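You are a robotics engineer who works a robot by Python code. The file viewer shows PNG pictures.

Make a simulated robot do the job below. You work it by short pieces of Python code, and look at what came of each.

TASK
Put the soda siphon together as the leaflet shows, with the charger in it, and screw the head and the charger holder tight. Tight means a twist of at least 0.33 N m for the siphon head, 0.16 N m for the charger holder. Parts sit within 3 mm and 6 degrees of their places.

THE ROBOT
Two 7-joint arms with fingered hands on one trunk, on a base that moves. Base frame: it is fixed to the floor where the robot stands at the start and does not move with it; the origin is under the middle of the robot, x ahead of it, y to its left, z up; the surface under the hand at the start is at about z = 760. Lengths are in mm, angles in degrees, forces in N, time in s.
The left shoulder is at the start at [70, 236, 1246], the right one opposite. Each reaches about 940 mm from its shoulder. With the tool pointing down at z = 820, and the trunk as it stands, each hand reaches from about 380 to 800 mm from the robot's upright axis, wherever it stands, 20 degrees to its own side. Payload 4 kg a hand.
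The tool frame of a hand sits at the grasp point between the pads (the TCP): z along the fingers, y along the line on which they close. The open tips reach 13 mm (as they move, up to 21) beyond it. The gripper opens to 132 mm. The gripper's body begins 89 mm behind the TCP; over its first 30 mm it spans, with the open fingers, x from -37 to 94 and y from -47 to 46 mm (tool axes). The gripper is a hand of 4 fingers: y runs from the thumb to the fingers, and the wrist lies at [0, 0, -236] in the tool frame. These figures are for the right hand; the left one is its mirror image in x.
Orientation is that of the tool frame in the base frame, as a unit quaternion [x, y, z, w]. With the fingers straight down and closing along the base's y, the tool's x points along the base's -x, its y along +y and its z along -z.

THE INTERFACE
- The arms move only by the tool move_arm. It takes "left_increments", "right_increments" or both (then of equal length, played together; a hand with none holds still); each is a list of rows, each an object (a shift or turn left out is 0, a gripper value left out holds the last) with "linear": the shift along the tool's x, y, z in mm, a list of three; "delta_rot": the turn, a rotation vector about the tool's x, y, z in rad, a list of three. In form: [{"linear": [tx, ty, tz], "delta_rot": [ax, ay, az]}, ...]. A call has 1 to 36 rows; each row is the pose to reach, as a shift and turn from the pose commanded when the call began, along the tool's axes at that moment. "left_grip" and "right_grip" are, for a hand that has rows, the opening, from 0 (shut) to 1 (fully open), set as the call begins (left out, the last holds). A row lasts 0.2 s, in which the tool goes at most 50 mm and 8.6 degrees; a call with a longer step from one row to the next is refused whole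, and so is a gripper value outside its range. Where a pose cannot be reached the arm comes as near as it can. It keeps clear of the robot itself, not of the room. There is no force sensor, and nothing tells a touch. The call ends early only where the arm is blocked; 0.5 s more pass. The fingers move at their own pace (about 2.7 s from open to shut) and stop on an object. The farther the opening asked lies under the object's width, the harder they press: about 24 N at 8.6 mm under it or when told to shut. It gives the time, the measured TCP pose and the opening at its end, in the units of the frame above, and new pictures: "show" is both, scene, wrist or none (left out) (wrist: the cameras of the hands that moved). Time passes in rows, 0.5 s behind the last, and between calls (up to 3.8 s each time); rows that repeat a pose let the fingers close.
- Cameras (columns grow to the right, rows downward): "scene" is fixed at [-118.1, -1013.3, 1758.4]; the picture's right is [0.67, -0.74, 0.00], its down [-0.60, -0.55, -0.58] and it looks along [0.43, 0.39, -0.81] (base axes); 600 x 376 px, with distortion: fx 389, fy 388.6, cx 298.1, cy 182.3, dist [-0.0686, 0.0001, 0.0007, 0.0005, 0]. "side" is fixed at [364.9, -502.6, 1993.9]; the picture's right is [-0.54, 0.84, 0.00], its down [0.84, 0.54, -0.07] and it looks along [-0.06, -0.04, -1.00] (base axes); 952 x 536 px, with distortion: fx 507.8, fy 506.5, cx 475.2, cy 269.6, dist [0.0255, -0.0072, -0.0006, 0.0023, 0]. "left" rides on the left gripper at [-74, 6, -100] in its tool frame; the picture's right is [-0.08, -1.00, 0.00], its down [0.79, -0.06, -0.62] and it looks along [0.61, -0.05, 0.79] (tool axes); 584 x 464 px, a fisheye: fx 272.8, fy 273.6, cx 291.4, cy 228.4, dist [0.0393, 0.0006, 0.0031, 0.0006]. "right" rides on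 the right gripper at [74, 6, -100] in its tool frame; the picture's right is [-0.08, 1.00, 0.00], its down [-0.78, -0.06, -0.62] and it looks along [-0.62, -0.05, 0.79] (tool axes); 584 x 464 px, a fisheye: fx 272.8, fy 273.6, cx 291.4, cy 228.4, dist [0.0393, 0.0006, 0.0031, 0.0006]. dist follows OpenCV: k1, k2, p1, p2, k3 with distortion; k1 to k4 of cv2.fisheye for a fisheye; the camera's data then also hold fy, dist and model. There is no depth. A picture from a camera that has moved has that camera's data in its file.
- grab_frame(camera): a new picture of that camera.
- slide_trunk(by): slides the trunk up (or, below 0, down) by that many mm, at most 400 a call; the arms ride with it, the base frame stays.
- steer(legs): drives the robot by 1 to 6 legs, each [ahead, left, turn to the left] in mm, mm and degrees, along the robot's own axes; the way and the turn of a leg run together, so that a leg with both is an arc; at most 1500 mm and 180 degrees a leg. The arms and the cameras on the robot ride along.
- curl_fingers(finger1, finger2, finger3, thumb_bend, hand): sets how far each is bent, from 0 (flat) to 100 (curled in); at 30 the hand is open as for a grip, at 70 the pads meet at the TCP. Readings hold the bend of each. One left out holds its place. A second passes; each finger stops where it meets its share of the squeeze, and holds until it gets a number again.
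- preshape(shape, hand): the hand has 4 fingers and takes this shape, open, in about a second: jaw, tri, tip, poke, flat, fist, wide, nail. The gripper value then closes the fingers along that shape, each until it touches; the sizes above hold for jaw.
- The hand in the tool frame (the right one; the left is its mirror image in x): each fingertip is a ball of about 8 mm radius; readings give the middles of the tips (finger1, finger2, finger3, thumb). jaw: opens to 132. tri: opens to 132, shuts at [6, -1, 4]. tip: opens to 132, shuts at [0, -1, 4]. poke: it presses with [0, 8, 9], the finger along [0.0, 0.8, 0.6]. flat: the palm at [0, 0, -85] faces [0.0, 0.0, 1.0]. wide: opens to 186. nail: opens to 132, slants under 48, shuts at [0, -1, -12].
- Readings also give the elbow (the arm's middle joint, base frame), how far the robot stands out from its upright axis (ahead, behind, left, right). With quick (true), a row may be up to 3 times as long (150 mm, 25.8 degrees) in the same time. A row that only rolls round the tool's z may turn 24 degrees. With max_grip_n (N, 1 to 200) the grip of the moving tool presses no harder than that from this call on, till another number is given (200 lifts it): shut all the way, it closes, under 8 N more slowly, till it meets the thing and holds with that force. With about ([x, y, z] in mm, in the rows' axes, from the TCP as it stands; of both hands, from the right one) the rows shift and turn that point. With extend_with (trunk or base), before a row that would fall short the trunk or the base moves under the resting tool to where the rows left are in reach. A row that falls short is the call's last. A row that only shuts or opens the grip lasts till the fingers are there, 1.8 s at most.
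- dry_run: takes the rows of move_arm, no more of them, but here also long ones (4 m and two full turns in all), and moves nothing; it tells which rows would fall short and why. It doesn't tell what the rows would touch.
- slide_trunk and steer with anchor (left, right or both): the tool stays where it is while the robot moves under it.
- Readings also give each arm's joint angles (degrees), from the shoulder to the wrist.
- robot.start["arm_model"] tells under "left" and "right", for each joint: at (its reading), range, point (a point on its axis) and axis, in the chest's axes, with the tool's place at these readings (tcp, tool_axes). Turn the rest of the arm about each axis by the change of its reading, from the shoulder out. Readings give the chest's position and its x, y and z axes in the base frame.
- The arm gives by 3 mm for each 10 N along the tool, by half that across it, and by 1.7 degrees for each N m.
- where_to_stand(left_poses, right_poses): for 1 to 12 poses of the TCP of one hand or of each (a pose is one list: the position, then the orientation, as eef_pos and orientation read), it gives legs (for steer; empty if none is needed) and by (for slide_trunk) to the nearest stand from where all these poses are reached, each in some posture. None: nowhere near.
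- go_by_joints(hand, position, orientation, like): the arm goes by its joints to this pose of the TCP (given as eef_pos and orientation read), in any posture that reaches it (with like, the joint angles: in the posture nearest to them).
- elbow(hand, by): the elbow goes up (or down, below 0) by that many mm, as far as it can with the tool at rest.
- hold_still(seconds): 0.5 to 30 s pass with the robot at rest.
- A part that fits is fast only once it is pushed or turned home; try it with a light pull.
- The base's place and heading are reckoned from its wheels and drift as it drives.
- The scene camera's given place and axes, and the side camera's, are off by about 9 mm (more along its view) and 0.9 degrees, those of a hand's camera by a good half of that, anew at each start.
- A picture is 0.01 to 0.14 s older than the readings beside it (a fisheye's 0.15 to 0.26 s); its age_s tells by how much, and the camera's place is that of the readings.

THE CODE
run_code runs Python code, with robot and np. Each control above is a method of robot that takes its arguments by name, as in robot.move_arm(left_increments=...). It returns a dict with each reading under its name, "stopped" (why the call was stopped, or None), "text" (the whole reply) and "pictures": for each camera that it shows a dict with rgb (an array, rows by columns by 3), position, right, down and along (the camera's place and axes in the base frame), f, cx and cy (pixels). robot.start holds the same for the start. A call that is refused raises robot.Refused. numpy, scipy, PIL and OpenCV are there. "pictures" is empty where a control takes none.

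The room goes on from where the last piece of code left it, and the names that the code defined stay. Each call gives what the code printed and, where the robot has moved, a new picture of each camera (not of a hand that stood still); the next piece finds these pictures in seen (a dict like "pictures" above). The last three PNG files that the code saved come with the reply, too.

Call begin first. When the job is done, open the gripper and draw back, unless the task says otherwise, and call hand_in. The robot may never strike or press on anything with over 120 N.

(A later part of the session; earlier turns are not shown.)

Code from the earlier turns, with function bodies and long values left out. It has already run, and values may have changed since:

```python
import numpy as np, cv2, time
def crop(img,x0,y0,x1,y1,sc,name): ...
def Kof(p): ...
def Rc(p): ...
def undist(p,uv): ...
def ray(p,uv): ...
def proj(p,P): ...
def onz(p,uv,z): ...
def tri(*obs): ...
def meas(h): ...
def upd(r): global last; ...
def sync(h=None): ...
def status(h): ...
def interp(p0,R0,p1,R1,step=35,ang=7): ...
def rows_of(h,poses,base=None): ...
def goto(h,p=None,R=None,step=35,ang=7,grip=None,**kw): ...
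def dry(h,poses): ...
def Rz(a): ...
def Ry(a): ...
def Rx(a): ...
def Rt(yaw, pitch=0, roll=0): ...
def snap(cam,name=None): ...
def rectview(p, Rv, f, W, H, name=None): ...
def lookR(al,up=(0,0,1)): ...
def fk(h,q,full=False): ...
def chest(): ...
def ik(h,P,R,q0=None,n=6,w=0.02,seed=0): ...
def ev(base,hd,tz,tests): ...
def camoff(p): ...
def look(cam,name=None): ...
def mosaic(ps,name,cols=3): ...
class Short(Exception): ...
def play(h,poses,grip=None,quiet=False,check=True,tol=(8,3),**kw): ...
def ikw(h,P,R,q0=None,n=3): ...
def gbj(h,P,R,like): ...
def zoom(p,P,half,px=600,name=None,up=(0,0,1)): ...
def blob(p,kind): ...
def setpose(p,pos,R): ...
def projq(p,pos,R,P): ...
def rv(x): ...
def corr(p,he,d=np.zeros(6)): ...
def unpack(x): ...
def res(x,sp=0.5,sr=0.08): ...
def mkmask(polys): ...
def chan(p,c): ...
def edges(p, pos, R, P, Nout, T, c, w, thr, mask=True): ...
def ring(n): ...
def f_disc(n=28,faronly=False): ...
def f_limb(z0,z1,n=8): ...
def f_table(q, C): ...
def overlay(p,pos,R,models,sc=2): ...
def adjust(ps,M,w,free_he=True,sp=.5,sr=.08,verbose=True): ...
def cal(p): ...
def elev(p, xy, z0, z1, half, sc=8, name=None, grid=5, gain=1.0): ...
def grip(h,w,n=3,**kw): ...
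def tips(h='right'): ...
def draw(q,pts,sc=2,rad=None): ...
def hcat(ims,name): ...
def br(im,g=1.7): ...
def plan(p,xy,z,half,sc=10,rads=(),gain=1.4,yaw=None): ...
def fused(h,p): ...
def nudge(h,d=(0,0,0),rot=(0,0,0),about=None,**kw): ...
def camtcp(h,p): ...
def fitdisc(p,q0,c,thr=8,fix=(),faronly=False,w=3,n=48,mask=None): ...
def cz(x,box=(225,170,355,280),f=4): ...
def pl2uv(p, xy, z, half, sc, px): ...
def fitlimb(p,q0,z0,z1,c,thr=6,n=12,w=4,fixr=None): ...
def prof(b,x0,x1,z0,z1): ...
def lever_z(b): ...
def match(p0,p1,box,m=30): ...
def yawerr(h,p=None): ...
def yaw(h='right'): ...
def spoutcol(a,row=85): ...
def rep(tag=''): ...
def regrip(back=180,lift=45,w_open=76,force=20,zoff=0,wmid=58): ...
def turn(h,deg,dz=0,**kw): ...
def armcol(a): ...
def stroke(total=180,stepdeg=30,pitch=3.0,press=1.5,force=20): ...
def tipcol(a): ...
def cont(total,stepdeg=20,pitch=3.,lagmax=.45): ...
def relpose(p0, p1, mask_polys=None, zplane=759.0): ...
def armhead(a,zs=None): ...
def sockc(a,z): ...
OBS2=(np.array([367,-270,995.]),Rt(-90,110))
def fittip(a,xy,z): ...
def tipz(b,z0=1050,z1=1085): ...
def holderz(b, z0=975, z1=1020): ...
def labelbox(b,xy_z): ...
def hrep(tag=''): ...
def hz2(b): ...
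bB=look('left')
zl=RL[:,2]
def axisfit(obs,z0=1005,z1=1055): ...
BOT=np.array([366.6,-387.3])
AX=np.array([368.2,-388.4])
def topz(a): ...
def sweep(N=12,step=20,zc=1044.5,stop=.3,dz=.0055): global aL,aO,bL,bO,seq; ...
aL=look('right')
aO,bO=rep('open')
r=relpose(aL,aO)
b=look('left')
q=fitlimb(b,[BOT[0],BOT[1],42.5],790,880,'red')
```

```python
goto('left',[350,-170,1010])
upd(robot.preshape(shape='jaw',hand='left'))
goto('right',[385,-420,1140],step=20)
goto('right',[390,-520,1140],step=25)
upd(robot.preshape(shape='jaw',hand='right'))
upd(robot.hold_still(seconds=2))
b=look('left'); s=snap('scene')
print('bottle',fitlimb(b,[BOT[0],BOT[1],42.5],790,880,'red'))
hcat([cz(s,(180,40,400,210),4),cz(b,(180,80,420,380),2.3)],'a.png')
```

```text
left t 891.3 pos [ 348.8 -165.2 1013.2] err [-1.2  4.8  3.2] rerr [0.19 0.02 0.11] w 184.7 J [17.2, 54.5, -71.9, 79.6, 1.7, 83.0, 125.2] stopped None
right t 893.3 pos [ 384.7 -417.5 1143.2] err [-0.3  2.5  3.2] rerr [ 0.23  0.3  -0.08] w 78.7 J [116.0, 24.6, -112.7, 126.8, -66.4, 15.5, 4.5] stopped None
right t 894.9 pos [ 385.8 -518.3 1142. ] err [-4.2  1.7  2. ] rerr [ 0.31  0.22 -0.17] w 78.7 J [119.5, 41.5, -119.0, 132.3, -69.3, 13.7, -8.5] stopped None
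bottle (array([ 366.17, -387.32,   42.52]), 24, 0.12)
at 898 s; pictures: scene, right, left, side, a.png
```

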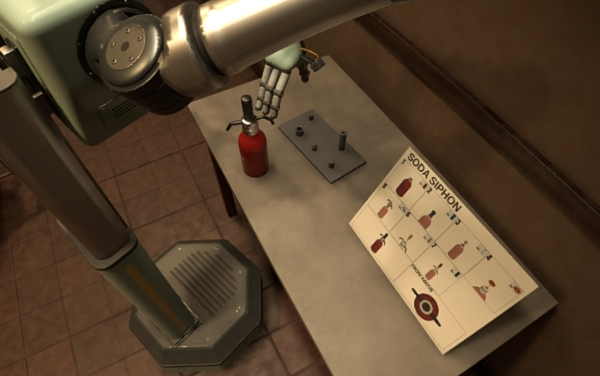

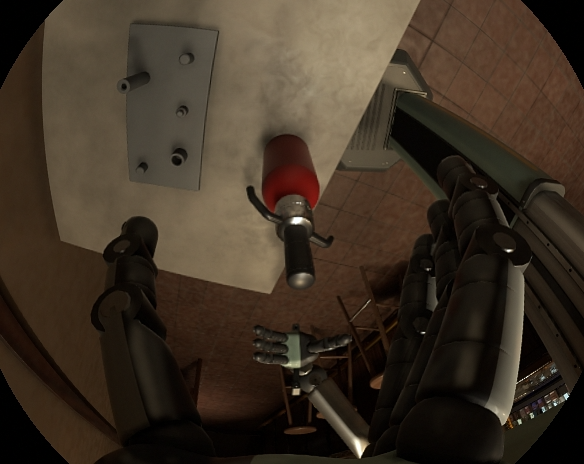

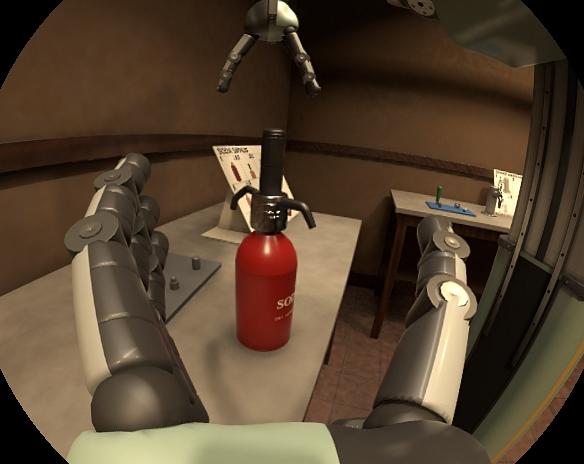

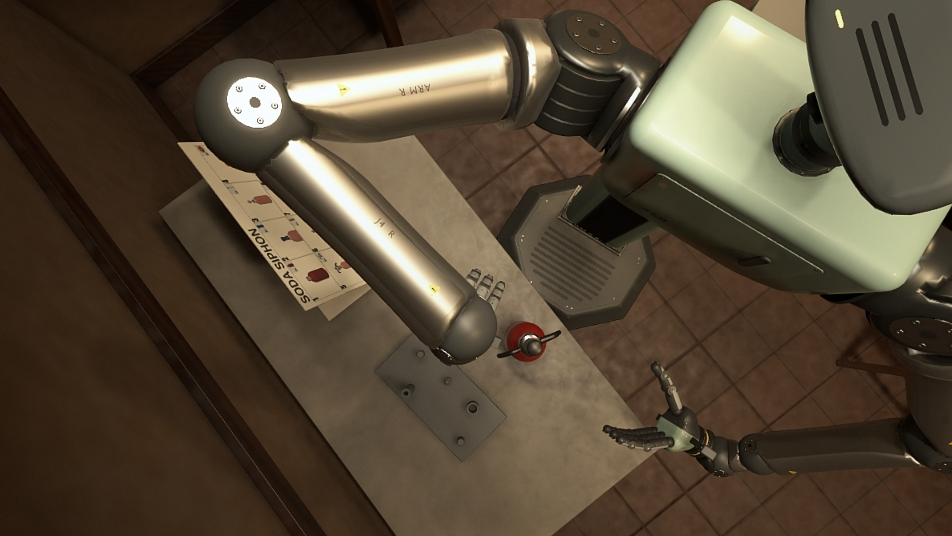

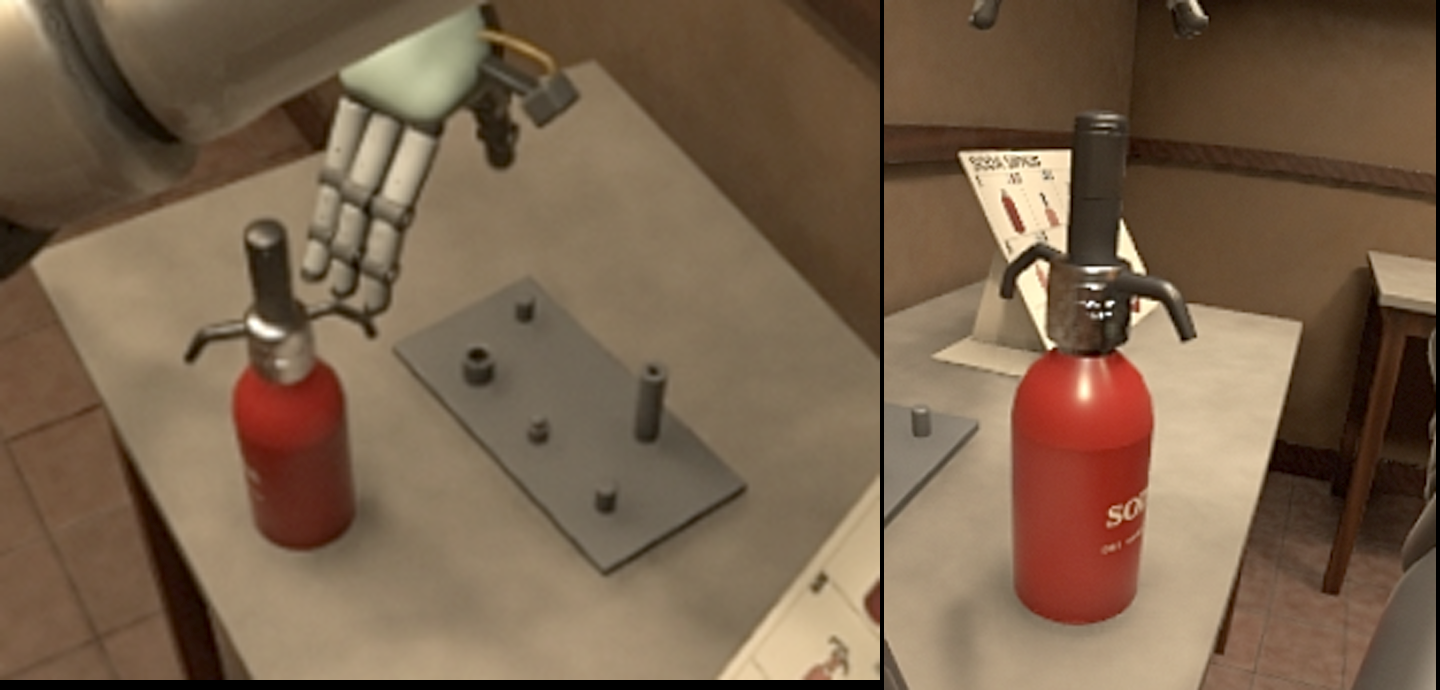

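Request:
hand_in()

```text
Handed in.
```

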